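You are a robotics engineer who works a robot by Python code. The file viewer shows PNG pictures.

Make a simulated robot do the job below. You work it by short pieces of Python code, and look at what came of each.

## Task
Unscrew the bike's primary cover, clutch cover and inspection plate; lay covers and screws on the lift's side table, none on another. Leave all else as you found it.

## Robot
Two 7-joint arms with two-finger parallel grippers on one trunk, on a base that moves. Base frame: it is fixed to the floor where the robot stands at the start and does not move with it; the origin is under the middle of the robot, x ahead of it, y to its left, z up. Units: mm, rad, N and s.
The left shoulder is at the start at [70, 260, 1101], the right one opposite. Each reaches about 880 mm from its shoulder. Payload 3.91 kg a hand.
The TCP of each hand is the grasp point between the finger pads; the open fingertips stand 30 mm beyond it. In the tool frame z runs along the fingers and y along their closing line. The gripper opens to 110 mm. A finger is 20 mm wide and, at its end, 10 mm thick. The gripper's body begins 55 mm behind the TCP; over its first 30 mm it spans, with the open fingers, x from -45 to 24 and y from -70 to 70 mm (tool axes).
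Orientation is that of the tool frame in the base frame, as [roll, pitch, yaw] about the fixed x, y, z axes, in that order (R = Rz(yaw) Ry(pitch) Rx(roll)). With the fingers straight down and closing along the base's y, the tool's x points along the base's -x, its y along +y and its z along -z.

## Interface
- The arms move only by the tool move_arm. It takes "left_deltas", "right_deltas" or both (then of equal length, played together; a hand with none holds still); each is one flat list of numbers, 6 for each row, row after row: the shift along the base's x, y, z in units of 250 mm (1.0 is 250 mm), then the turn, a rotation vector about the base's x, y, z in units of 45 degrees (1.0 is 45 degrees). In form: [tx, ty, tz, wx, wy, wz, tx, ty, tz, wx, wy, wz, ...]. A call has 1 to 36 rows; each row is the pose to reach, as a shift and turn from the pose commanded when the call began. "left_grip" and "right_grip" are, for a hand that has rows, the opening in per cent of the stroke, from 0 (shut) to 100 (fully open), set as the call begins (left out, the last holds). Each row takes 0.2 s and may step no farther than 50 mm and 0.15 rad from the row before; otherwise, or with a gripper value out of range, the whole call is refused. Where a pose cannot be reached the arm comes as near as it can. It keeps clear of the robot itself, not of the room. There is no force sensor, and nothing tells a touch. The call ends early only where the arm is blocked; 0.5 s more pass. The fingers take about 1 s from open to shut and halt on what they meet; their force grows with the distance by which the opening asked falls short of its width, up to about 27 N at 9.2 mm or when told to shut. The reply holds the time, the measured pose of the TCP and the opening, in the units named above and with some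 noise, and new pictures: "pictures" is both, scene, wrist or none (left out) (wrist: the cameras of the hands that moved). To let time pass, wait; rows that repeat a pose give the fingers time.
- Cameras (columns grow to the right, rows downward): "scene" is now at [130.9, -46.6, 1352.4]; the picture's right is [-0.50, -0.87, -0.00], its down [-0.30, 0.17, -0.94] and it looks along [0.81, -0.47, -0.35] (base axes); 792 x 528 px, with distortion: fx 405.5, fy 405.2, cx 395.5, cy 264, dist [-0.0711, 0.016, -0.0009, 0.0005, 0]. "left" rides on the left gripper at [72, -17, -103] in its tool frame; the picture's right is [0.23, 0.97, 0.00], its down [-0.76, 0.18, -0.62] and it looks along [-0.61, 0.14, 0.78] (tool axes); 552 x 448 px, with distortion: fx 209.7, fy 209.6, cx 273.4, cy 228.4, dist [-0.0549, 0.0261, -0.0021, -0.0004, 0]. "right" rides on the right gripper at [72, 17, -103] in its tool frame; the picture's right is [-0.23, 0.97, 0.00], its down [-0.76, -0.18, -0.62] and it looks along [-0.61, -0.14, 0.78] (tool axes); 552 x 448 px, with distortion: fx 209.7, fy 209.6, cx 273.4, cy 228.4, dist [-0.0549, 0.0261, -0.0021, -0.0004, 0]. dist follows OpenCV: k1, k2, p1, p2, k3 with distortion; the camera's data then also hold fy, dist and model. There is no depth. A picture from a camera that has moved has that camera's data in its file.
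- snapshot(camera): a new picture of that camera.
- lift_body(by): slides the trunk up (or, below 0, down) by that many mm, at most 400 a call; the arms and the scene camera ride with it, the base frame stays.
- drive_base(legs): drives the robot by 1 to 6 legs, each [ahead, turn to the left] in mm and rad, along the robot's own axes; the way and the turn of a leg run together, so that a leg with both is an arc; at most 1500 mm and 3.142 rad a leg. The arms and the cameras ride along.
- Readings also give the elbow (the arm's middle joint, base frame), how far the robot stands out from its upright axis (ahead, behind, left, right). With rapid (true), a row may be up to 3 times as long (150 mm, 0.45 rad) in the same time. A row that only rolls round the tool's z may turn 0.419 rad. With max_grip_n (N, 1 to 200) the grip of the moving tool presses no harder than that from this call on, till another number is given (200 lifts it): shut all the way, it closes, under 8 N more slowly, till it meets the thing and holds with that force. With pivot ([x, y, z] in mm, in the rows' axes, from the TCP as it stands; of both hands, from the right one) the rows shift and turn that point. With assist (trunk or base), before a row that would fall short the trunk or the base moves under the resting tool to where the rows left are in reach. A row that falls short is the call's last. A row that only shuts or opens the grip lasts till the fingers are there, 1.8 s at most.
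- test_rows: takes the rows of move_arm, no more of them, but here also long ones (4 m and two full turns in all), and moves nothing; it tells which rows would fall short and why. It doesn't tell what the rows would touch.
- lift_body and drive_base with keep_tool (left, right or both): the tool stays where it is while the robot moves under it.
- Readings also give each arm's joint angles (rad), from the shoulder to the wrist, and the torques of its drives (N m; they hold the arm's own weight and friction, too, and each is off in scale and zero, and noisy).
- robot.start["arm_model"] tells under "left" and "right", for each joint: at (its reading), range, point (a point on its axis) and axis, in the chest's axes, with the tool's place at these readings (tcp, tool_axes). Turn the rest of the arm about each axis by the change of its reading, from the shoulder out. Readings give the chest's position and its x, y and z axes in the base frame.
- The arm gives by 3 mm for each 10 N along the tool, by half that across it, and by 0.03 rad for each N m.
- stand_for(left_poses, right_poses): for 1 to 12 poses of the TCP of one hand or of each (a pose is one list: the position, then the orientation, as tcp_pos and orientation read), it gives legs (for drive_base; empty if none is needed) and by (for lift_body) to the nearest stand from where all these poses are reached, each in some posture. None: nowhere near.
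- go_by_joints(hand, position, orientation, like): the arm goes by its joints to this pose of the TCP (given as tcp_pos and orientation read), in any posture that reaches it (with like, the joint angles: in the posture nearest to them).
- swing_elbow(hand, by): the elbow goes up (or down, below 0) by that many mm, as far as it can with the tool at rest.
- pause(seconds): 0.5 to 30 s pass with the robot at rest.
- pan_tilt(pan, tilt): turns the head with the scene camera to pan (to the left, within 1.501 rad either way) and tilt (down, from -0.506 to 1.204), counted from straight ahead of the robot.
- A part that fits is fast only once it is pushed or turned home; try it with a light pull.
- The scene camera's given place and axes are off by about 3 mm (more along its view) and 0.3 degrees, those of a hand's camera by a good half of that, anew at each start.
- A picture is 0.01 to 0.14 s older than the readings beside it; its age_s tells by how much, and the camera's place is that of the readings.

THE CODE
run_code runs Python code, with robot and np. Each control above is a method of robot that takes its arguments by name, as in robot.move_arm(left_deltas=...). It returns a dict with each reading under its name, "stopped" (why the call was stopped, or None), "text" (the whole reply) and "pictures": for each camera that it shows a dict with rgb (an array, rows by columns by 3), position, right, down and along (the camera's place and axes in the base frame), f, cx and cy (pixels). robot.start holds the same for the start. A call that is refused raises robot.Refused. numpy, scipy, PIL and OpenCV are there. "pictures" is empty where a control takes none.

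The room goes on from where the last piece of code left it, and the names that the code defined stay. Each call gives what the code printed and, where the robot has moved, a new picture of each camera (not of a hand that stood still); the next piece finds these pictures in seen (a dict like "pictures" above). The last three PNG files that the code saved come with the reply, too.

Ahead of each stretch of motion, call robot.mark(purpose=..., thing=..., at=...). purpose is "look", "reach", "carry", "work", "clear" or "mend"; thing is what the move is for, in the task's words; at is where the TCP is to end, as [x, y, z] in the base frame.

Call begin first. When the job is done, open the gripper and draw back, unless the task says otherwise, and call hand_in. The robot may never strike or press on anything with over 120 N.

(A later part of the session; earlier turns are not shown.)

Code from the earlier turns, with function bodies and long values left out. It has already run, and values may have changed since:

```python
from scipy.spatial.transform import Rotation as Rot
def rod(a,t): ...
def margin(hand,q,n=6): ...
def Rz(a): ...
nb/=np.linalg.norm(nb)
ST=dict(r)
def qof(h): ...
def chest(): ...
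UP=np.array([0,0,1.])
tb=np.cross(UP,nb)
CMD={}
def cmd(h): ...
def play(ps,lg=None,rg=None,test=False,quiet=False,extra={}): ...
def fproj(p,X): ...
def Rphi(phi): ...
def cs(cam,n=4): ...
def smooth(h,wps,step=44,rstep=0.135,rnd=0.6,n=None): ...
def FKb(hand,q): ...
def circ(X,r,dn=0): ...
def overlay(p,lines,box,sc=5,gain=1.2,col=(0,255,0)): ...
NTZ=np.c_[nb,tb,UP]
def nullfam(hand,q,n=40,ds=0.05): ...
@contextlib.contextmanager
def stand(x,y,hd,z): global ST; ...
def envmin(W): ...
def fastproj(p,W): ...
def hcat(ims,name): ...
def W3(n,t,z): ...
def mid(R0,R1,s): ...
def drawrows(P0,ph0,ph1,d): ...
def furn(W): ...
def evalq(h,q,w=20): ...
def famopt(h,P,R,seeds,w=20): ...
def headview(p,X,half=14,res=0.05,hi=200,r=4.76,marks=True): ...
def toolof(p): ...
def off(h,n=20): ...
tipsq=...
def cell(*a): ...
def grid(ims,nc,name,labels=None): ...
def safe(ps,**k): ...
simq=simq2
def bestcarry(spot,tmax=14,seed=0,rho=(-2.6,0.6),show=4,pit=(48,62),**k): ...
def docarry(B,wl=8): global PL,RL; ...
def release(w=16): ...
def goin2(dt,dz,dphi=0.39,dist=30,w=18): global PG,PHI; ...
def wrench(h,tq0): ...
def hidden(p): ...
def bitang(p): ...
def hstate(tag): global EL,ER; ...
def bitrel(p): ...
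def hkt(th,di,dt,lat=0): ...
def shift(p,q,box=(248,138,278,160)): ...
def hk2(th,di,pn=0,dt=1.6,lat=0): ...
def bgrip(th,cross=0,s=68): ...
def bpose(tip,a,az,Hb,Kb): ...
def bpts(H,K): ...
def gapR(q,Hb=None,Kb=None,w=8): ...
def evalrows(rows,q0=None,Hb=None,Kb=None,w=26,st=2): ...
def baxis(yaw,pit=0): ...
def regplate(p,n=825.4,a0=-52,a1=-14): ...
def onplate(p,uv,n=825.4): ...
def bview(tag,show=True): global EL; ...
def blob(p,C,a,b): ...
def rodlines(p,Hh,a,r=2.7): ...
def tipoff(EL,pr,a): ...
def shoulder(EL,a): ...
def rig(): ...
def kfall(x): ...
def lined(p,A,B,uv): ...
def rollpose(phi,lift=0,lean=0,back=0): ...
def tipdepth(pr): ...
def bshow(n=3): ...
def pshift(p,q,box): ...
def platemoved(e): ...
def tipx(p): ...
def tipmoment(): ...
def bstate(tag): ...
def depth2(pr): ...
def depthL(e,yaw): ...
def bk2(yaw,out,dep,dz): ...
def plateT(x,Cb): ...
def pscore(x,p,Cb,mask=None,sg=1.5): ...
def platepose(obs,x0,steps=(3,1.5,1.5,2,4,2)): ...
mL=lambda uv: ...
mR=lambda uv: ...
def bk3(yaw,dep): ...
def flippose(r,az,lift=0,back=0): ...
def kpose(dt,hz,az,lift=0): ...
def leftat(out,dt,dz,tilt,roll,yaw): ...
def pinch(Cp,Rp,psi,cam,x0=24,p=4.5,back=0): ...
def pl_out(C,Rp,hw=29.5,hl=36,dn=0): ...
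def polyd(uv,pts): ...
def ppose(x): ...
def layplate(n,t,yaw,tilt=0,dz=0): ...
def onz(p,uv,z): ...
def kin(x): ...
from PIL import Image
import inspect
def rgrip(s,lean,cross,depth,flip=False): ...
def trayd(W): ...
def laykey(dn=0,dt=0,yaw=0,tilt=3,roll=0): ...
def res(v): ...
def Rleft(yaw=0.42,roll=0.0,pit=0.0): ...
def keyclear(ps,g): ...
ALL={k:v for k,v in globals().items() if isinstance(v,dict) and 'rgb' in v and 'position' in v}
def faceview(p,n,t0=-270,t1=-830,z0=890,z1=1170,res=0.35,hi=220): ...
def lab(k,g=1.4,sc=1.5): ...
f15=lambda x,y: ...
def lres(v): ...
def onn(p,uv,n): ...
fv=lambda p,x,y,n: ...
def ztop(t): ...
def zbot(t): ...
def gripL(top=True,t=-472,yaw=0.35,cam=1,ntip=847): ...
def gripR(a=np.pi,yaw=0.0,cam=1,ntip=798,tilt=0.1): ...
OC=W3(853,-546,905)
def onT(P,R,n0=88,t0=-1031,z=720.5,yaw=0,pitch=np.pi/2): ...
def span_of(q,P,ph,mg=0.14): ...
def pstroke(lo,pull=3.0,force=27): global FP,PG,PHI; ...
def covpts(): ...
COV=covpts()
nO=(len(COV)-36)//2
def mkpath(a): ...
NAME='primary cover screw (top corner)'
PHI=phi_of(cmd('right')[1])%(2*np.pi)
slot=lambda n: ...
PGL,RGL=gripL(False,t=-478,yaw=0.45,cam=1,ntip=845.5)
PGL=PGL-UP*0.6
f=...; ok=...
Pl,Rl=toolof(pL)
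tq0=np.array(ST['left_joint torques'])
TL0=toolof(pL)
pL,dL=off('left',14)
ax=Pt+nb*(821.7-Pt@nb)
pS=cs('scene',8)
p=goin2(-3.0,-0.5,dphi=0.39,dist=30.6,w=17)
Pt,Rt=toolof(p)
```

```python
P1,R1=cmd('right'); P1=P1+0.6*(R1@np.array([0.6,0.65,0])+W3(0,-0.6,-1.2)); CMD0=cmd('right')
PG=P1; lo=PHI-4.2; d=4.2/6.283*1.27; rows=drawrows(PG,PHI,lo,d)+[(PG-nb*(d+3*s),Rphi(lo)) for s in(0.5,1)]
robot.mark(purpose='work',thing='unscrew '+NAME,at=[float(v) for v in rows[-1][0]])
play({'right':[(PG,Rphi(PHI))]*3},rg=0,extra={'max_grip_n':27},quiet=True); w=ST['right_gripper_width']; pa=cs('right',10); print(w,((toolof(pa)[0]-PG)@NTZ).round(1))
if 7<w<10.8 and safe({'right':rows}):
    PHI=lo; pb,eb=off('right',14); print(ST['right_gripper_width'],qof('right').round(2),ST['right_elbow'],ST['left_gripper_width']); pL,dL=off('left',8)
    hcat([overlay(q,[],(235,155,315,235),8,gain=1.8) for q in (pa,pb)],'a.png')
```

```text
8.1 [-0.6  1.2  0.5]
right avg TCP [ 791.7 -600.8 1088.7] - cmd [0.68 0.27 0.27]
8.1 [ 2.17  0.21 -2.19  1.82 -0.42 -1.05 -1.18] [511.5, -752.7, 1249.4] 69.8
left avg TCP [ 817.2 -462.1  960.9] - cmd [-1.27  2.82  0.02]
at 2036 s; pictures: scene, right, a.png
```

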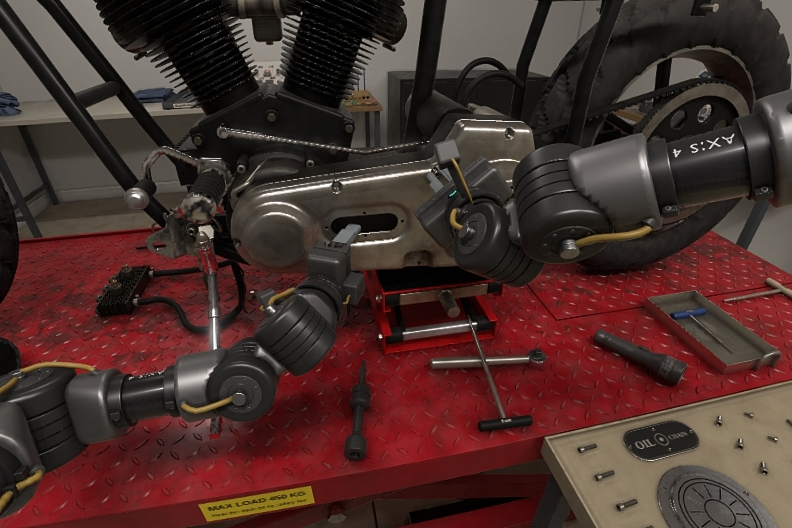

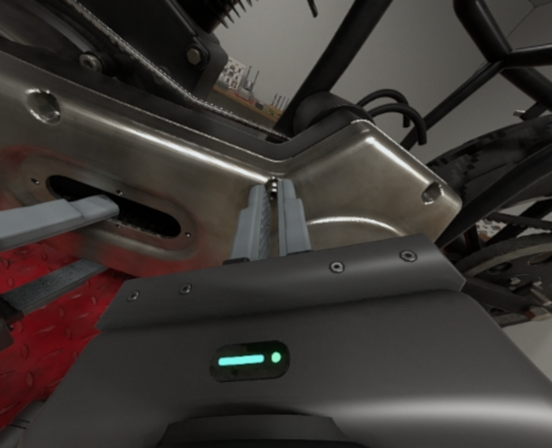

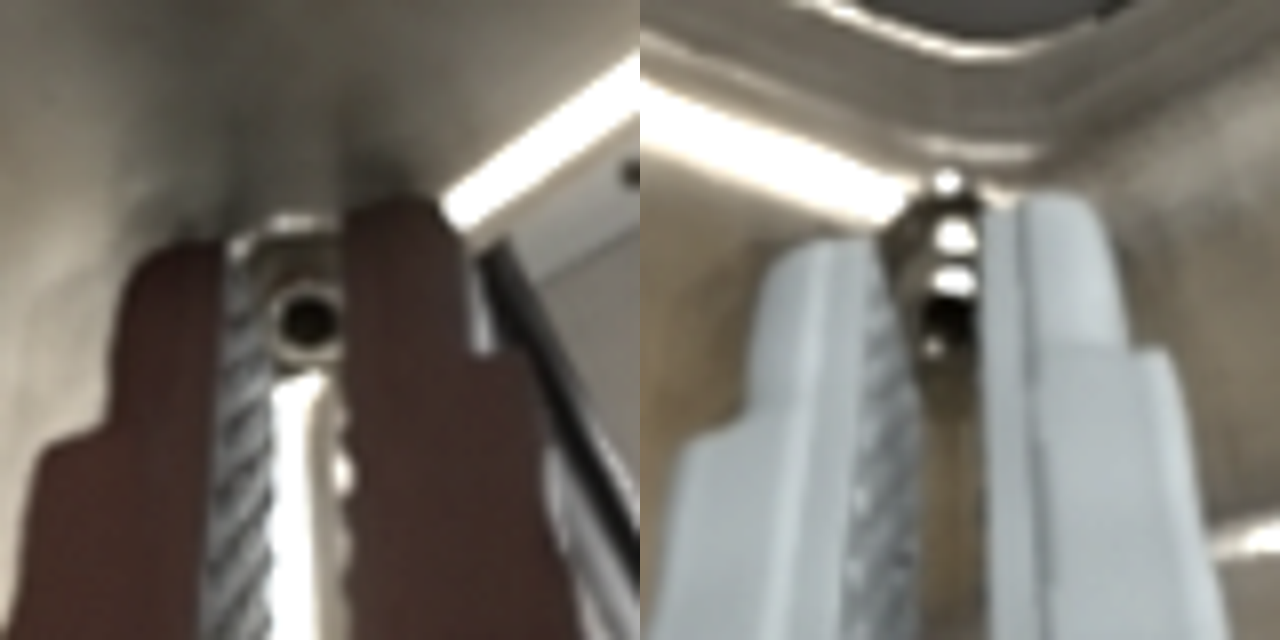

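```python
P1,R1=cmd('right'); robot.mark(purpose='carry',thing=NAME+' out of its bore',at=[float(v) for v in P1-nb*35])
ok=safe({'right':[(P1-nb*d,R1) for d in(1.5,3)]}); p,d=off('right',10)
if d[0]<1.8:
    ok=safe({'right':[(P1-nb*d,R1) for d in(6,10.5,16,22,28,35)]}); p,d=off('right',12); print(ST['right_gripper_width'],ST['left_gripper_width']); pS=cs('scene',8); Pt,Rt=toolof(p)
    hcat([overlay(p,[[Pt+Rt[:,2]*27,Pt+Rt[:,2]*59]],(235,135,315,215),8,gain=1.5),overlay(pS,[list(COV[:nO])+[COV[0]]],(215,100,575,295),3,gain=1.3)],'a.png')
    B=bestcarry((505,-1225),tmax=40,rho=(-0.9,0.4),pit=(34,44),prot=30.5,rs=3.2,back=10,out=70,gap=-2.5,seed=2)
    Q=simq('right',B[7]); print(np.array([FKb('right',q)[2][3][2] for q in Q]).round(),Q.min(0).round(2),Q.max(0).round(2),'screw tip clearance',min(envmin((P+R[:,2]*60)[None])[0] for P,R in B[7][2:-8]))
```

```text
right avg TCP [ 787.9 -600.7 1088.3] - cmd [-0.13  0.35 -0.07]
right avg TCP [ 757.2 -601.2 1087.2] - cmd [ 1.14 -0.15 -1.22]
8.1 69.8
432
(np.float64(94.4), 24, array([  0.2 , 104.76,  98.76]), 26, 496, array([ -0.65,  44.  ,  -0.2 ,   0.17, 111.99, -10.98]), array([ 1.72,  1.39, -2.16,  1.51, -0.45, -0.4 , -1.27]))
(np.float64(94.2), 24, array([  0.22, 104.69,  98.69]), 26, 504, array([ -0.59,  43.98,  -0.28,   0.19, 111.11, -18.59]), array([ 1.72,  1.41, -2.16,  1.5 , -0.41, -0.33, -1.42]))
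(np.float64(93.9), 24, array([  0.23, 104.75,  98.75]), 25, 505, array([ -0.58,  44.  ,  -0.33,   0.22, 117.2 , -11.13]), array([ 1.73,  1.41, -2.17,  1.5 , -0.41, -0.33, -1.48]))
(np.float64(93.8), 24, array([  0.21, 104.76,  98.76]), 29, 516, array([ -0.49,  44.  ,  -0.2 ,   0.18, 100.19, -13.67]), array([ 1.68,  1.43, -2.12,  1.47, -0.38, -0.24, -1.44]))
[1248. 1247. 1242. 1242. 1244. 1241. 1231. 1215. 1193. 1169. 1146. 1125. 1108. 1094. 1084. 1076. 1071. 1068. 1066. 1063. 1058. 1056. 1055. 1055.] [ 1.77  0.26 -2.22  1.51 -1.22 -1.16 -1.27] [ 2.18  1.46 -1.97  2.3  -0.44 -0.39 -0.46] screw tip clearance -4.21479533041493
at 2038 s; pictures: scene, right, a.png
```

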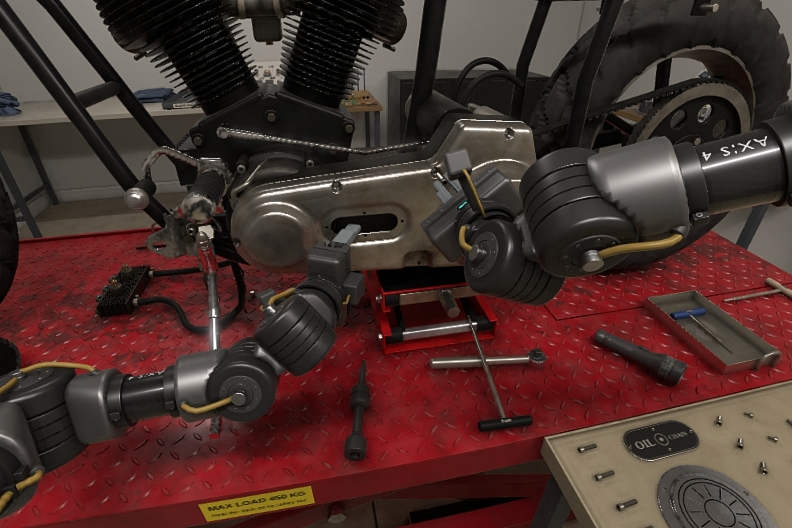

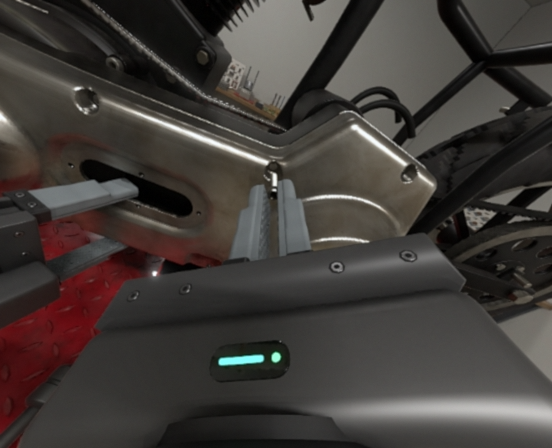

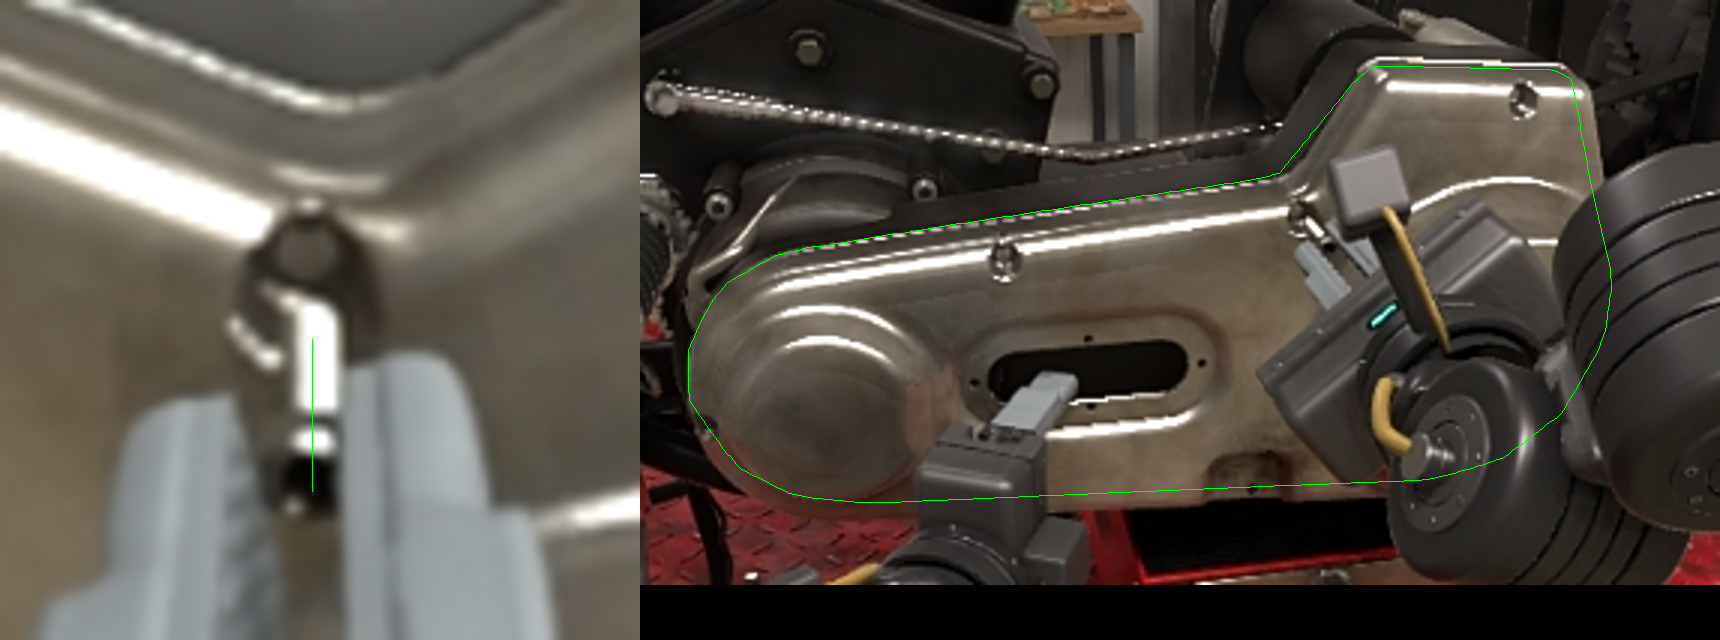

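```python
B=bestcarry((505,-1225),tmax=35,rho=(-0.7,0.3),pit=(34,44),prot=30.5,rs=3.2,back=12,out=112,gap=-2.5,seed=2)
Q=simq('right',B[7]); tc=[round(envmin((P+R[:,2]*61)[None])[0]) for P,R in B[7][:-8]]; print(np.array([FKb('right',q)[2][3][2] for q in Q]).round(),Q.min(0).round(2),Q.max(0).round(2),'screw tip clearance',tc)
if min(tc[2:])>14 and B[2][0]>0.08: ok=docarry(B,wl=70); print(ST['left_gripper_width'])
```

```text
380
(np.float64(90.5), 26, array([  0.2 , 104.76,  98.76]), 43, 575, array([ -0.07,  44.  ,  -0.17,   0.43, 119.38,  55.57]), array([ 1.64,  1.42, -2.13,  1.24, -0.29,  0.28, -1.78]))
(np.float64(90.4), 26, array([  0.2 , 104.76,  98.76]), 44, 577, array([ -0.02,  44.  ,  -0.11,   0.45, 118.13,  60.  ]), array([ 1.62,  1.41, -2.11,  1.2 , -0.29,  0.33, -1.76]))
(np.float64(90.4), 26, array([  0.23, 104.76,  98.76]), 44, 578, array([ -0.02,  44.  ,  -0.17,   0.42, 120.  ,  59.22]), array([ 1.65,  1.41, -2.15,  1.2 , -0.28,  0.34, -1.81]))
(np.float64(90.4), 26, array([  0.21, 104.76,  98.76]), 44, 575, array([ -0.08,  44.  ,  -0.2 ,   0.41, 120.  ,  60.  ]), array([ 1.65,  1.42, -2.14,  1.25, -0.29,  0.26, -1.8 ]))
[1248. 1247. 1254. 1271. 1284. 1288. 1279. 1257. 1229. 1199. 1168. 1140. 1115. 1096. 1080. 1069. 1062. 1059. 1057. 1058. 1059. 1058. 1052. 1050.
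 1048. 1048.] [ 1.72  0.26 -2.23  1.24 -1.19 -1.16 -1.86] [ 2.38  1.56 -1.87  2.29 -0.26  0.28 -0.56] screw tip clearance [6, 14, 26, 26, 39, 60, 76, 89, 105, 127, 156, 189, 225, 226, 203, 180, 158, 137]
rows 26 {'arms': 70.0, 'envL': -32.0, 'envR': 5.0, 'forearms': 59.0, 'furn': 99.0, 'mgL': 0.62, 'mgR': 0.22} qL [ 1.16  0.51 -1.44  1.9   0.61 -1.06 -0.77] qR [ 1.72  1.41 -2.23  1.24 -0.26  0.28 -1.76]
right avg TCP [  484.6 -1222.2   765.4] - cmd [ 0.86 -0.69  2.52]
8.1 [228.6, -1028.6, 1038.3] [ 1.58  1.42 -2.06  1.23 -0.3   0.28 -1.79] (array([1.62, 0.93]), 31)
69.8
at 2044 s; pictures: scene, right, a.png
```

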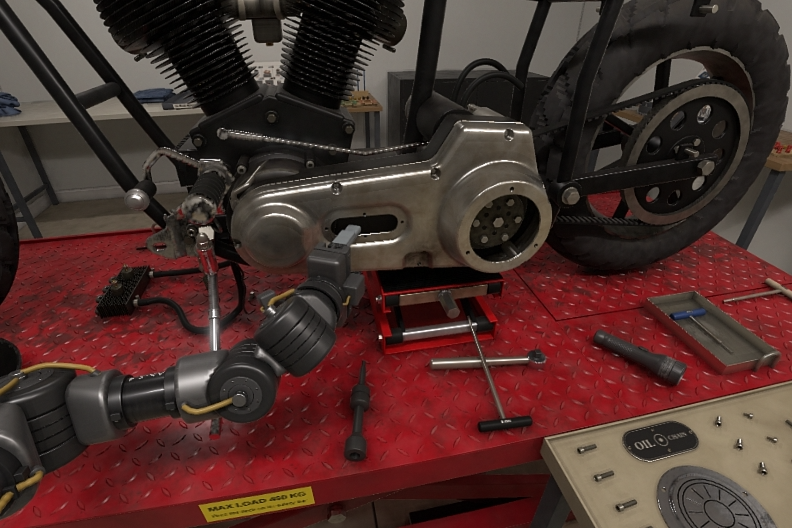

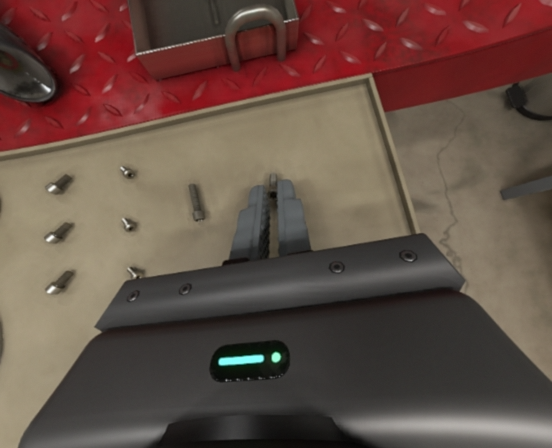

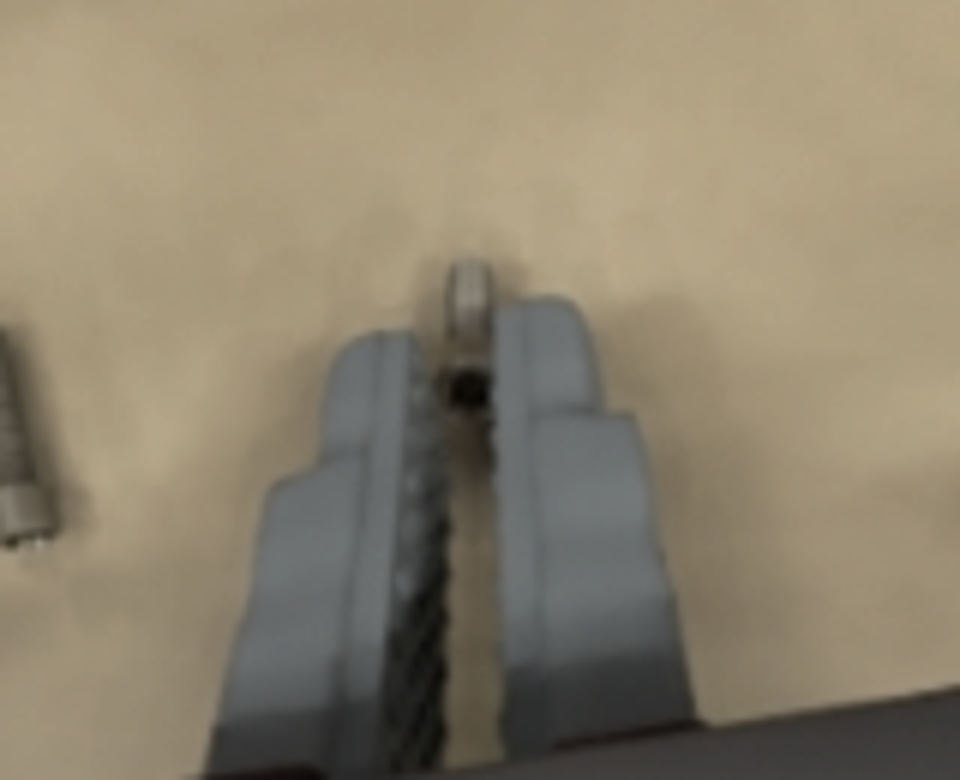

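```python
p0=release(w=18); overlay(p0,[],(100,120,400,300),4,gain=1.3).save('a.png'); print(ST['stands out'],ST['trunk travel left (down, up)'],ST['chest position'],ST['left_elbow'])
ALL.update({k:v for k,v in globals().items() if isinstance(v,dict) and 'rgb' in v and 'position' in v})
def covers(p,W):
    d=(W-np.array(p['position']))@np.array(p['along']); uv=fastproj(p,W); sh=np.asarray(p['rgb']).shape; rr=np.linalg.norm(W-np.array(p['position']),axis=-1)
    return (d>0.45*rr)&(uv[...,0]>3)&(uv[...,0]<sh[1]-3)&(uv[...,1]>3)&(uv[...,1]<(sh[0]-3 if sh[0]==528 else 240))
G=np.array([W3(n,t,0) for n in np.arange(-900,1,100) for t in np.arange(-1400,101,100)]); L=[]; seen_=[]
for k,v in ALL.items():
    try: c=covers(v,G).mean()
    except Exception: continue
    key=np.r_[np.array(v['position'])/60,np.array(v['along'])*6]
    if c>0.25 and not any(np.linalg.norm(key-s)<1 for s in seen_): seen_.append(key); L.append((round(c,2),k,np.asarray(v['rgb']).shape[0],(np.array(v['position'])@NTZ).round(),(np.array(v['along'])@NTZ).round(2)))
L.sort(key=lambda x:(-x[2],-x[0])); [print(l) for l in L[:16]]
def big(k,w=660): I=Image.fromarray(np.asarray(ALL[k]['rgb'],np.uint8)); return I.resize((w,int(I.height*w/I.width)),Image.LANCZOS)
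grid([big(l[1]) for l in L[:6]],3,'b.png',labels=[l[1] for l in L[:6]])
```

```text
[714.0, 284.0, 484.0, 779.0] [-565.0, 375.0] [170.2, -381.8, 1055.1] [618.5, -28.6, 922.0]
(np.float64(0.45), 'Pb2', 528, array([  79.,  -89., 1324.]), array([ 0.25, -0.75, -0.61]))
(np.float64(0.41), 'SB', 528, array([  58., -443., 1330.]), array([-0.33, -0.75, -0.57]))
(np.float64(0.68), 'seen.left', 448, array([ 592., -844.,  911.]), array([-0.62, -0.34, -0.7 ]))
(np.float64(0.57), 'o.left', 448, array([ 573., -850.,  846.]), array([-0.61, -0.34, -0.71]))
(np.float64(0.42), 'HL', 448, array([ 682., -625., 1091.]), array([-0.32,  0.21, -0.92]))
(np.float64(0.34), 'g.T2', 448, array([ 580., -766.,  878.]), array([-0.15,  0.07, -0.99]))
(np.float64(0.29), 'g.T1', 448, array([ 573., -748.,  954.]), array([-0.14, -0.08, -0.99]))
at 2045 s; pictures: scene, right, a.png, b.png
```

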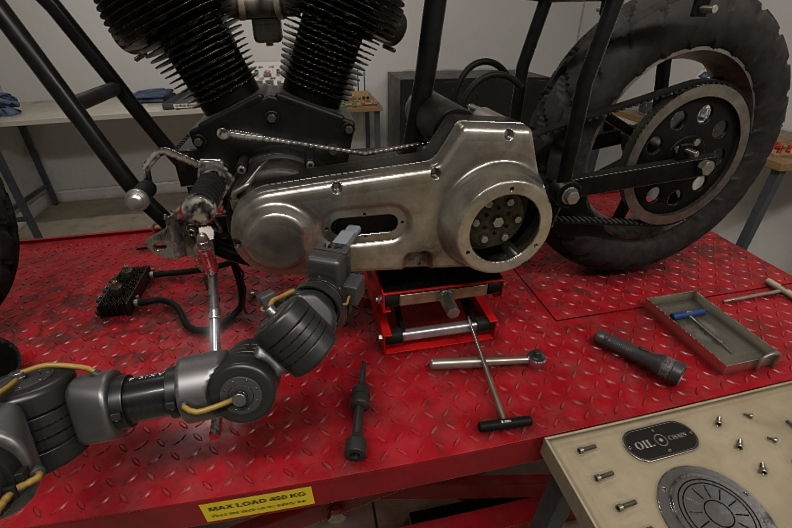

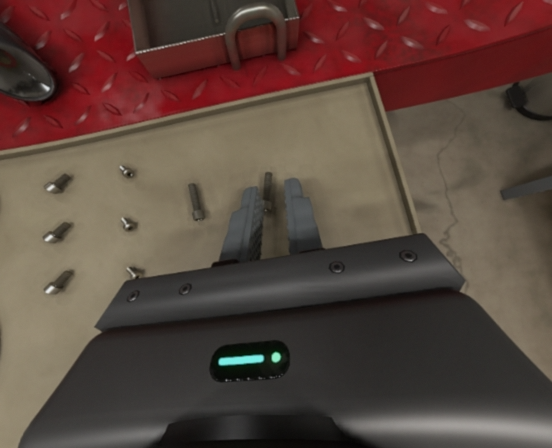

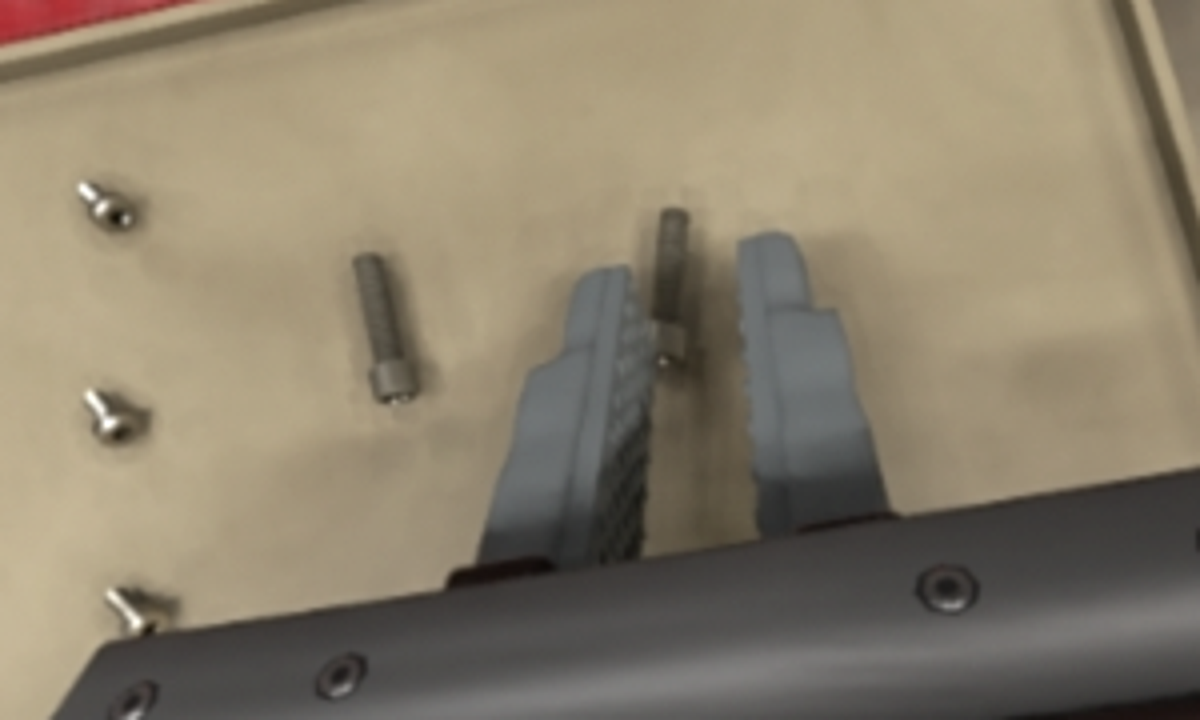

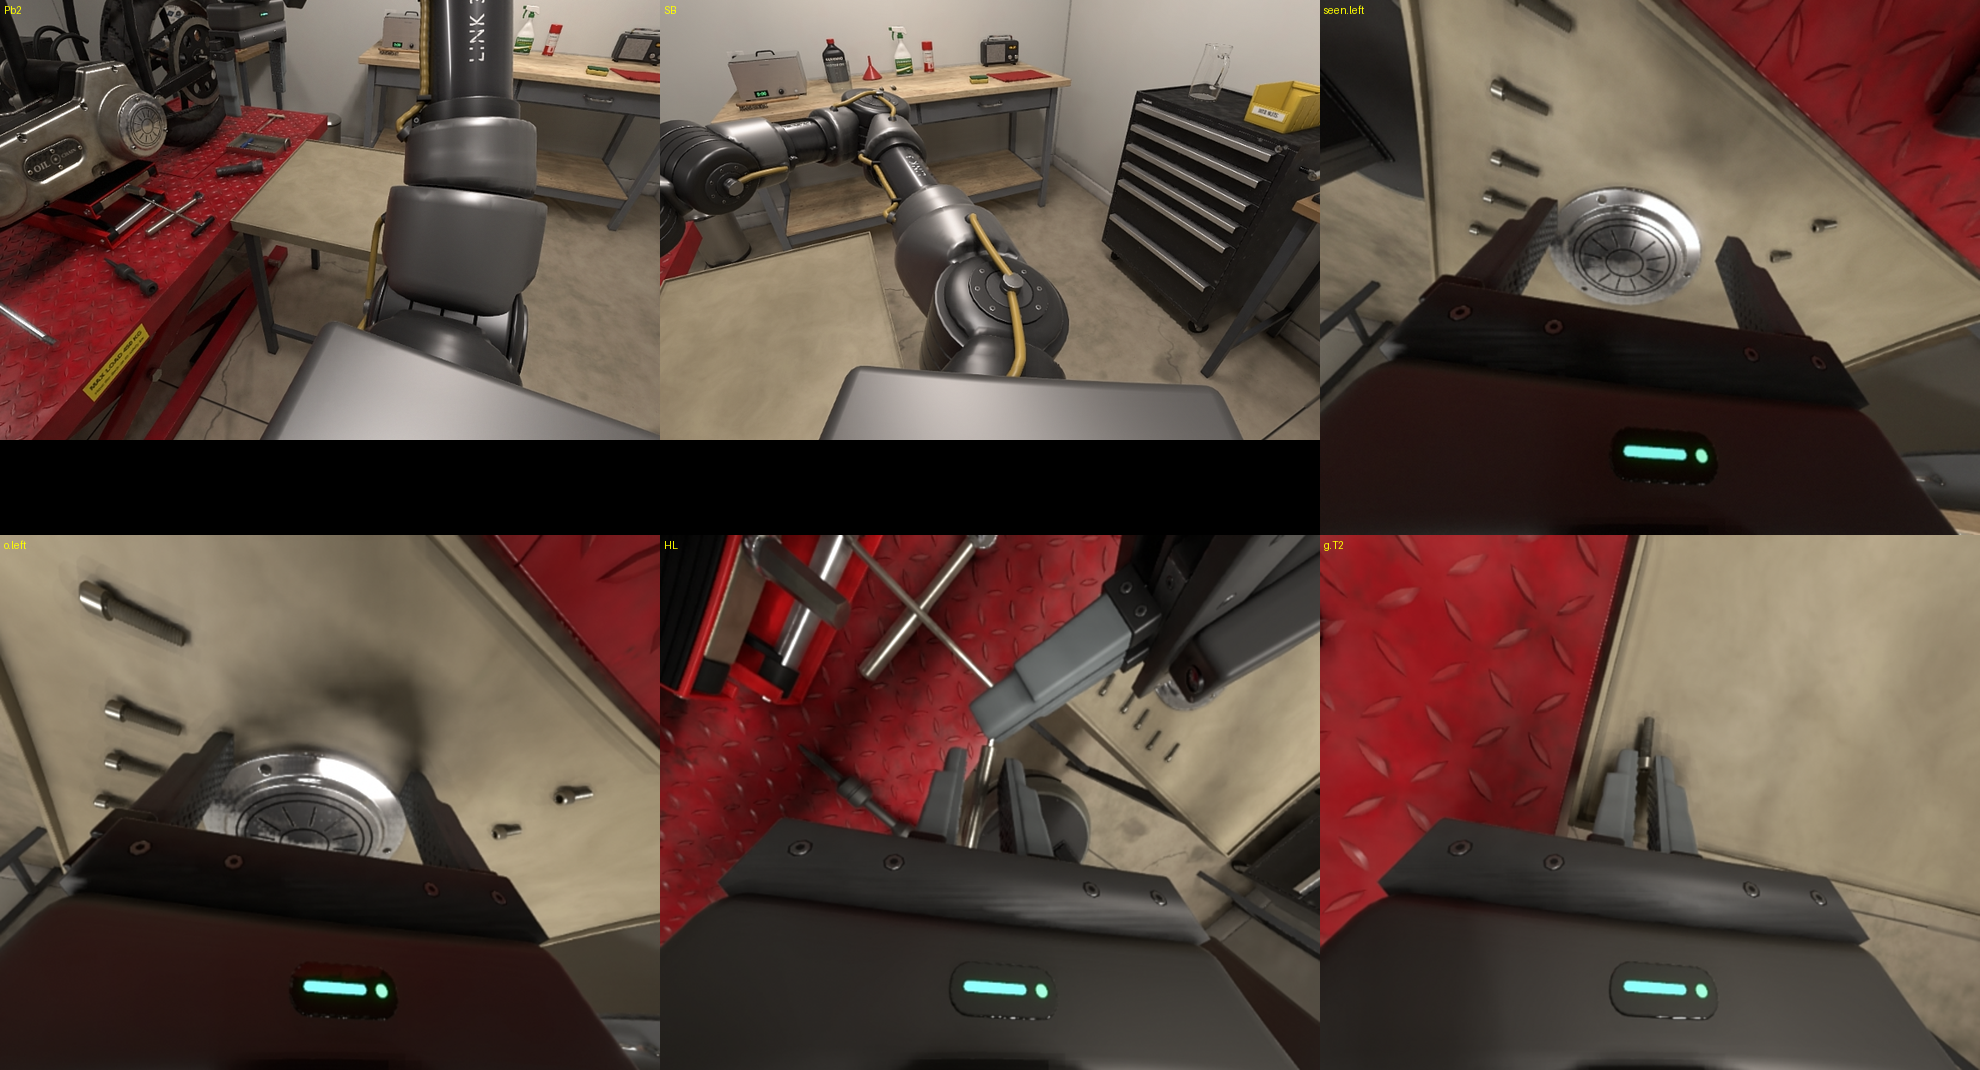

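```python
SB_=ALL['SB']; print('bench leg',onz(SB_,(657,448),0).round(),'chest casters',onz(SB_,(642,398),0).round(),onz(SB_,(543,313),0).round(),'bench corner',onz(SB_,(762,246),860).round(),'table corner',onz(SB_,(253,279),726).round())
DCc=W3(776.5,-702.7,1008)
def cone(r0,sl,ns=(776.5,790,805,818)): return [circ(DCc+nb*(n-776.5),r0+sl*(n-776.5),nb) for n in ns]
ims=[]
for k in('E1','H1p','pL2'):
    q=ALL[k]; c=fproj(q,(DCc+nb*22+UP*40)[None])[0].astype(int); dn=-2.6*nb-1.6*tb; ims.append(overlay(q,[[x+dn for x in l] for l in cone(77,0.24)],(max(0,c[0]-85),max(0,c[1]-70),min(552,c[0]+85),c[1]+70),4,gain=1.1))
hcat(ims,'a.png'); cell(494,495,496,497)
```

```text
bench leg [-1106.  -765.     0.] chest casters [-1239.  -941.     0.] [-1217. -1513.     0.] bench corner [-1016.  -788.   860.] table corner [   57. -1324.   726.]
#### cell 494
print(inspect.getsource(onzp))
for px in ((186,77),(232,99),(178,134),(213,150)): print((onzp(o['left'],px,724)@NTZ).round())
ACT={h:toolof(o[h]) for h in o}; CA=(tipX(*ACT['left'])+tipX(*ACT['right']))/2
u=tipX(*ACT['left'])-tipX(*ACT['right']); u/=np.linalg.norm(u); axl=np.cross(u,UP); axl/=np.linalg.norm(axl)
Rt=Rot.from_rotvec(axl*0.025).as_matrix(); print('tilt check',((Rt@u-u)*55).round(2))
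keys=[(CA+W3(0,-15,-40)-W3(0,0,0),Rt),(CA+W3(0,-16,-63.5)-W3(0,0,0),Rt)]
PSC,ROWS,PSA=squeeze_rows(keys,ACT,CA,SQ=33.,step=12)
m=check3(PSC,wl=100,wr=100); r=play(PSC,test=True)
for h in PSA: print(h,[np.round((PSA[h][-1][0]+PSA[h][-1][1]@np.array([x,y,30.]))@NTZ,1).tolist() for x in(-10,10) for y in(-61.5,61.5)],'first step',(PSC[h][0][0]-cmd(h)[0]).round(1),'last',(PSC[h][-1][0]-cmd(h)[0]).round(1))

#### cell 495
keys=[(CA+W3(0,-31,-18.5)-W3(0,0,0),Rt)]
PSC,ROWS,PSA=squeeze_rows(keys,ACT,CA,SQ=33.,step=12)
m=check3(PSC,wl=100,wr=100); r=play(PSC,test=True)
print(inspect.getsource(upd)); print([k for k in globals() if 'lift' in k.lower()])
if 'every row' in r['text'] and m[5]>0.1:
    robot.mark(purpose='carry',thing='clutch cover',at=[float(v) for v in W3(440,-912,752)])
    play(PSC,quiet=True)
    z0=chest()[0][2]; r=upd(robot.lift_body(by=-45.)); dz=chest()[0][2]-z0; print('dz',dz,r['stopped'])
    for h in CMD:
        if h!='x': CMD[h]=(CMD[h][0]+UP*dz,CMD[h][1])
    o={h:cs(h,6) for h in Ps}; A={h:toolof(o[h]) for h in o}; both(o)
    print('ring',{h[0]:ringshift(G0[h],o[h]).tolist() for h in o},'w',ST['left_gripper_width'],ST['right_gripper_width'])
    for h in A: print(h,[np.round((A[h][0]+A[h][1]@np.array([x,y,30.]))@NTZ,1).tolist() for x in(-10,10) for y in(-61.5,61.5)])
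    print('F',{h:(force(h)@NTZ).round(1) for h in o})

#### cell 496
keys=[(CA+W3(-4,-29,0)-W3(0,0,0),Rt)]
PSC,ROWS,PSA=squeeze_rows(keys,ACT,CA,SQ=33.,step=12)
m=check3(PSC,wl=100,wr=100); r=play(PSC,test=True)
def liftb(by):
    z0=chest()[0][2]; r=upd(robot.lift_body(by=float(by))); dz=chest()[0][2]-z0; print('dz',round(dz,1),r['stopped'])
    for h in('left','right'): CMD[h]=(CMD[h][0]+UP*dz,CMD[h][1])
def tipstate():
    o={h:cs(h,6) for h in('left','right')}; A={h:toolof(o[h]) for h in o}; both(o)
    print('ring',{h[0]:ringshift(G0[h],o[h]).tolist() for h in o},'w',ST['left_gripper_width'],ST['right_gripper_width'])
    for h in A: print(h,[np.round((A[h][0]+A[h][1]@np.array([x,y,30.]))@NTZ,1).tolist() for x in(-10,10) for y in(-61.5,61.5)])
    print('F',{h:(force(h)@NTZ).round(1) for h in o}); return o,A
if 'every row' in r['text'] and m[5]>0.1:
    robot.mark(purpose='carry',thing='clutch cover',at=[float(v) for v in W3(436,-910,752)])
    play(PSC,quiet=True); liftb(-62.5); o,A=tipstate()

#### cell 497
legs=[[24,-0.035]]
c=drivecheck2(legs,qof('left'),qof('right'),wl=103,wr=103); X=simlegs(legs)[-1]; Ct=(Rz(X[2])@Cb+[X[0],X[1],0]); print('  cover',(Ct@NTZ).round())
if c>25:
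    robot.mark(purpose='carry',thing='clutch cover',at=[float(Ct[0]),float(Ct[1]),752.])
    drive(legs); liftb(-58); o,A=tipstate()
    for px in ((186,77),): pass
at 2045 s; pictures: none, as the robot has not moved
```

```python
hcat(ims,'a.png')
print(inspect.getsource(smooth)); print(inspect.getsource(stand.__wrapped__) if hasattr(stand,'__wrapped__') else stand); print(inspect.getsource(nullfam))
```

```text
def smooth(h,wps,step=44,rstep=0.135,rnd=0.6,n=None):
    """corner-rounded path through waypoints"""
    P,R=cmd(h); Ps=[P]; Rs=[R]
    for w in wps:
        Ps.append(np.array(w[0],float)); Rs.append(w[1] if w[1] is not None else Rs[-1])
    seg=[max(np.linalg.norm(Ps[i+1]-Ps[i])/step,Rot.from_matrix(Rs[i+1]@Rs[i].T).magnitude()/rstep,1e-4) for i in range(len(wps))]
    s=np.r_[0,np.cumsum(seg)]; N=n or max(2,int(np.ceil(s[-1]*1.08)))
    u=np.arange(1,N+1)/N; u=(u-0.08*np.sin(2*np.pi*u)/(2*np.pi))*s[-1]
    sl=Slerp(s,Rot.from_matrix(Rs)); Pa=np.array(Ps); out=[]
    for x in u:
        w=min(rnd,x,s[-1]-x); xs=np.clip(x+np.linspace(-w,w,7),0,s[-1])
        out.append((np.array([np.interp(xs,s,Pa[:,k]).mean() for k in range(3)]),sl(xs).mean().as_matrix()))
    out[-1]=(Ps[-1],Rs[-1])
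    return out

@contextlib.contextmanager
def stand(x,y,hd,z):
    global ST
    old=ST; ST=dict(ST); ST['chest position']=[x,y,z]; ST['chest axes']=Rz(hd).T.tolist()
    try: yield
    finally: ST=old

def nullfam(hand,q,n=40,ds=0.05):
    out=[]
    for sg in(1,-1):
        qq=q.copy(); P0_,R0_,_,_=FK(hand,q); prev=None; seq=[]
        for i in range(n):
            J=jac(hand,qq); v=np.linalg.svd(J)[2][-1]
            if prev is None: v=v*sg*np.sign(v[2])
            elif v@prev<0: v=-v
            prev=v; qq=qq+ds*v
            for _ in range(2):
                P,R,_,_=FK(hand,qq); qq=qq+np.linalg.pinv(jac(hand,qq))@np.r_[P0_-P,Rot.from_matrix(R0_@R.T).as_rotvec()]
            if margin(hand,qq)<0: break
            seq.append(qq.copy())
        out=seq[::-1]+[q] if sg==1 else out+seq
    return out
at 2045 s; pictures: none, as the robot has not moved
```

```python
hcat(ims,'dome1.png')
def rigid(keys,C,step=30,rstep=0.09,rnd=0.8):
    """keys: (position of the cover's point C, rotation from seated); returns rounded, eased list"""
    CMD['x']=keys[0]; return smooth('x',keys[1:],step=step,rstep=rstep,rnd=rnd)
def handrows(path,C,G): return {h:[(p+A@(G[h][0]-C),A@G[h][1]) for p,A in path] for h in G}
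CC=W3(815,-590,1015)
def layframe(n0=92,t0=-1031,yaw=0.0,dz=0.0): A=rod(UP,yaw)@rod(tb,np.pi/2); return W3(n0,t0,720.5+dz)+A@(CC-OC),A
def simcarry(G,q0,st,dzb=0,out=(95,-8,-10),midk=(0.5,0,0),det=False,lay={}):
    x0=np.array(ST['robot x, y, heading']); z0=chest()[0][2]; I=np.eye(3)
    p1=[(CC-nb*d,I) for d in(10,25,45,65)]+[(CC+W3(-out[0],out[1],out[2]),I)]; r1=handrows(p1,CC,G); Q1={h:simq(h,r1[h],q0[h],sub=2,mg=-1) for h in G}
    b=W3(st[0],st[1],0); hd=st[2]+0.0971; A=Rz(hd-x0[2]); Cs=A@(p1[-1][0]-[x0[0],x0[1],0])+b+UP*dzb; Ce,Ae=layframe(**lay)
    with stand(b[0],b[1],hd,z0+dzb):
        Cm=(Cs+Ce)/2+UP*(25+midk[1])+(A@nb)*midk[2]; p2=rigid([(Cs,A),(Cm,mid(A,Ae,midk[0])),(Ce+UP*55,Ae),(Ce,Ae)],CC); r2=handrows(p2,CC,G); Q2={h:simq(h,r2[h],Q1[h][-1],sub=2,mg=-1) for h in G}
        err=max(np.linalg.norm(FKb(h,Q2[h][-1])[0]-r2[h][-1][0]) for h in G); ez=min(furn(FKb(h,q)[2][3:5]).min()-70 for h in G for q in Q2[h][::2])
        low=min(((COV-CC)@A_.T+p)[:,2].min() for p,A_ in p2[:-4])
    mg={h:min(margin(h,q,7) for q in np.r_[Q1[h],Q2[h]]) for h in G}; sing=min(abs(abs(q[5])-1.57) for h in G for q in np.r_[Q1[h],Q2[h]])
    if det: return Q1,Q2,p2
    return round(mg['left'],2),round(mg['right'],2),round(sing,2),round(err),round(ez),round(low),len(p2)
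GLh=cmd('left')
for yaw in(0.0,-0.25,0.25):
    GRh=gripR(0,yaw=yaw,cam=-1,ntip=797,tilt=0.235); b=famopt('right',*GRh,[[1.8,0.6,-2,1.9,0.3,-1,0]]); print('yaw',yaw,(GRh[1][:,2]@NTZ).round(2),b)
    for st in((-290,-680,-0.7),(-290,-780,-0.6),(-300,-900,-0.4),(-300,-1030,-0.2),(-380,-900,-0.4)):
        print('  ',st,[simcarry({'left':GLh,'right':GRh},{'left':qof('left'),'right':b[4]},st,dzb) for dzb in(0,-70)])
```

```text
yaw 0.0 [0.97 0.   0.23] (np.float64(0.62), np.float64(0.62), 99, 184, array([ 1.65,  0.6 , -1.94,  1.89,  0.81, -0.96, -0.42]))
Traceback (most recent call last):
  File "code810", line 4, in rigid
    CMD['x']=keys[0]; return smooth('x',keys[1:],step=step,rstep=rstep,rnd=rnd)
                             ~~~~~~^^^^^^^^^^^^^^^^^^^^^^^^^^^^^^^^^^^^^^^^^^^^
  File "code92", line 4, in smooth
    P,R=cmd(h); Ps=[P]; Rs=[R]
        ~~~^^^
  File "code12", line 5, in cmd
    p,R=pose(h)
        ~~~~^^^
  File "code11", line 18, in pose
    def pose(h): return np.array(ST[h+'_tcp_pos'],float),Rot.from_euler('xyz',ST[h+'_orientation']).as_matrix()
                                 ~~^^^^^^^^^^^^^^
KeyError: 'x_tcp_pos'
at 2045 s; pictures: none, as the robot has not moved
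```

```python
CMD.pop('x',None)
def rigid(keys,C=None,**k):
    old=CMD['left']; CMD['left']=keys[0]
    try: return smooth('left',keys[1:],**{**dict(step=30,rstep=0.09,rnd=0.8),**k})
    finally: CMD['left']=old
hcat(ims,'dome2.png')
for yaw in(0.0,-0.25,0.25):
    GRh=gripR(0,yaw=yaw,cam=-1,ntip=797,tilt=0.235); b=famopt('right',*GRh,[[1.8,0.6,-2,1.9,0.3,-1,0]]); print('yaw',yaw,(GRh[1][:,2]@NTZ).round(2),b)
    for st in((-290,-680,-0.7),(-290,-780,-0.6),(-300,-900,-0.4),(-300,-1030,-0.2),(-380,-900,-0.4)):
        print('  ',st,[tuple(float(v) for v in simcarry({'left':GLh,'right':GRh},{'left':qof('left'),'right':b[4]},st,dzb)) for dzb in(0,-70)])
```

```text
yaw 0.0 [0.97 0.   0.23] (np.float64(0.62), np.float64(0.62), 99, 184, array([ 1.65,  0.6 , -1.94,  1.89,  0.81, -0.96, -0.42]))
   (-290, -680, -0.7) [(-1.0, -0.14, 0.42, 0.0, 1.0, 775.0, 22.0), (-1.0, -0.15, 0.42, 0.0, -56.0, 761.0, 22.0)]
   (-290, -780, -0.6) [(-1.0, 0.13, 0.43, 0.0, 1.0, 776.0, 22.0), (-1.01, 0.13, 0.43, 0.0, -57.0, 765.0, 22.0)]
   (-300, -900, -0.4) [(-1.56, 0.13, 0.38, 0.0, 2.0, 779.0, 21.0), (-1.37, 0.13, 0.38, 0.0, -51.0, 769.0, 21.0)]
   (-300, -1030, -0.2) [(-1.84, 0.13, 0.32, 0.0, 17.0, 777.0, 21.0), (-1.6, 0.13, 0.31, 0.0, -49.0, 765.0, 21.0)]
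   (-380, -900, -0.4) [(-1.28, 0.13, 0.35, 0.0, 25.0, 779.0, 21.0), (-1.31, 0.13, 0.36, 0.0, -39.0, 769.0, 21.0)]
yaw -0.25 [ 0.94 -0.25  0.23] (np.float64(0.23), np.float64(0.23), 97, 146, array([ 1.3 ,  0.4 , -1.5 ,  1.82,  1.24, -1.07, -1.2 ]))
   (-290, -680, -0.7) [(-1.0, -0.7, 0.15, 0.0, 1.0, 775.0, 22.0), (-1.0, -0.85, 0.21, 0.0, -56.0, 761.0, 22.0)]
   (-290, -780, -0.6) [(-1.0, -0.94, 0.24, 0.0, 1.0, 776.0, 22.0), (-1.01, -1.0, 0.32, 0.0, -57.0, 765.0, 22.0)]
   (-300, -900, -0.4) [(-1.56, -1.0, 0.36, 0.0, 2.0, 779.0, 21.0), (-1.37, -1.0, 0.42, 0.0, -51.0, 769.0, 21.0)]
   (-300, -1030, -0.2) [(-1.84, -1.0, 0.38, 0.0, 17.0, 777.0, 21.0), (-1.6, -1.0, 0.39, 0.0, -49.0, 765.0, 21.0)]
   (-380, -900, -0.4) [(-1.28, -0.84, 0.18, 0.0, 25.0, 779.0, 21.0), (-1.31, -0.88, 0.24, 0.0, -39.0, 769.0, 21.0)]
yaw 0.25 [0.94 0.25 0.23] (np.float64(0.66), np.float64(0.66), 98, 199, array([ 1.63,  0.72, -1.85,  1.85,  0.54, -0.59, -0.24]))
   (-290, -680, -0.7) [(-1.0, -0.29, 0.14, 28.0, 1.0, 775.0, 22.0), (-1.0, -0.53, 0.03, 81.0, -56.0, 761.0, 22.0)]
   (-290, -780, -0.6) [(-1.0, 0.32, 0.43, 0.0, 1.0, 776.0, 22.0), (-1.01, 0.32, 0.43, 0.0, -57.0, 765.0, 22.0)]
   (-300, -900, -0.4) [(-1.56, 0.31, 0.41, 0.0, 2.0, 779.0, 21.0), (-1.37, 0.31, 0.42, 0.0, -51.0, 769.0, 21.0)]
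   (-300, -1030, -0.2) [(-1.84, 0.28, 0.38, 0.0, 17.0, 777.0, 21.0), (-1.6, 0.28, 0.39, 0.0, -49.0, 765.0, 21.0)]
   (-380, -900, -0.4) [(-1.28, 0.32, 0.35, 0.0, 25.0, 779.0, 21.0), (-1.31, 0.31, 0.36, 0.0, -39.0, 769.0, 21.0)]
at 2045 s; pictures: none, as the robot has not moved
```

```python
hcat([i.resize((i.width*9//10,i.height*9//10)) for i in ims],'a.png')
FL_=nullfam('left',qof('left'),n=16,ds=0.2); GRh=gripR(0,yaw=0.2,cam=-1,ntip=797,tilt=0.235); qr_=famopt('right',*GRh,[[1.8,0.6,-2,1.9,0.3,-1,0]])[4]
for q in FL_[::2]:
    print(q.round(2),int(FKb('left',q)[2][3][2]),int(evalq('left',q)[1]),[tuple(float(v) for v in simcarry({'left':GLh,'right':GRh},{'left':q,'right':qr_},st,0))[:5] for st in((-290,-780,-0.6),(-330,-900,-0.4))])
Q1,Q2,p2=simcarry({'left':GLh,'right':GRh},{'left':qof('left'),'right':qr_},(-290,-780,-0.6),0,det=True); print(np.r_[Q1['left'][::2],Q2['left'][::3]].round(2))
```

```text
[ 0.49 -0.33 -0.08  1.91  0.07 -0.89 -1.91] 755 -42 [(-1.0, 0.3, 0.52, 0.0, 108.0), (-1.35, 0.3, 0.46, 0.0, 124.0)]
[ 0.53 -0.11 -0.3   1.91  0.2  -0.9  -1.7 ] 746 -51 [(-1.0, 0.3, 0.51, 0.0, 40.0), (-1.35, 0.3, 0.45, 0.0, 82.0)]
[ 0.61  0.09 -0.53  1.91  0.32 -0.92 -1.49] 760 -37 [(-1.0, 0.3, 0.5, 0.0, -29.0), (-1.34, 0.3, 0.44, 0.0, 20.0)]
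[ 0.73  0.26 -0.78  1.9   0.43 -0.96 -1.28] 793 -4 [(-1.0, 0.3, 0.48, 0.0, -49.0), (-1.34, 0.3, 0.43, 0.0, -33.0)]
[ 0.89  0.4  -1.03  1.9   0.52 -0.99 -1.08] 840 27 [(-1.0, 0.3, 0.46, 0.0, -29.0), (-1.34, 0.3, 0.41, 0.0, -24.0)]
[ 1.07  0.48 -1.3   1.9   0.59 -1.04 -0.88] 893 48 [(-1.0, 0.3, 0.44, 0.0, -9.0), (-1.34, 0.3, 0.4, 0.0, 4.0)]
[ 1.26  0.53 -1.57  1.89  0.64 -1.08 -0.67] 949 67 [(-1.0, 0.3, 0.4, 0.0, 1.0), (-1.34, 0.3, 0.38, 0.0, 6.0)]
[ 1.45  0.53 -1.84  1.89  0.66 -1.12 -0.45] 1006 79 [(-1.0, 0.3, 0.33, 0.0, 1.0), (-1.34, 0.3, 0.33, 0.0, 6.0)]
[ 1.64  0.49 -2.09  1.89  0.64 -1.17 -0.21] 1063 64 [(-1.0, 0.3, 0.22, 0.0, 1.0), (-1.34, 0.3, 0.22, 0.0, 6.0)]
[ 1.8   0.42 -2.3   1.9   0.57 -1.21  0.06] 1116 49 [(-1.0, 0.3, 0.04, 0.0, 90.0), (-1.0, 0.3, 0.0, 0.0, 68.0)]
[ 1.93  0.32 -2.47  1.9   0.45 -1.24  0.36] 1161 41 [(-0.66, 0.3, 0.01, 0.0, 92.0), (-0.73, 0.3, 0.0, 0.0, 71.0)]
[[ 1.16  0.5  -1.47  1.92  0.7  -1.07 -0.84]
 [ 1.16  0.46 -1.57  2.02  1.06 -1.13 -1.14]
 [ 1.05  0.28 -1.57  2.12  1.65 -1.08 -1.81]
 [ 1.    0.23 -1.5   2.15  1.78 -1.11 -1.99]
 [ 0.82  0.02 -1.14  2.22  2.2  -1.13 -2.69]
 [ 0.69 -0.28 -0.63  2.29  2.46 -1.04 -3.42]
 [ 0.67 -0.58 -0.16  2.33  2.46 -0.87 -3.82]
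 [ 0.78 -0.72  0.19  2.33  2.47 -0.68 -3.97]
 [ 0.92 -0.76  0.48  2.29  2.47 -0.53 -4.01]
 [ 1.03 -0.75  0.71  2.22  2.47 -0.41 -3.98]
 [ 0.92 -0.74  0.77  2.1   2.42 -0.58 -3.96]]
at 2045 s; pictures: a.png
```

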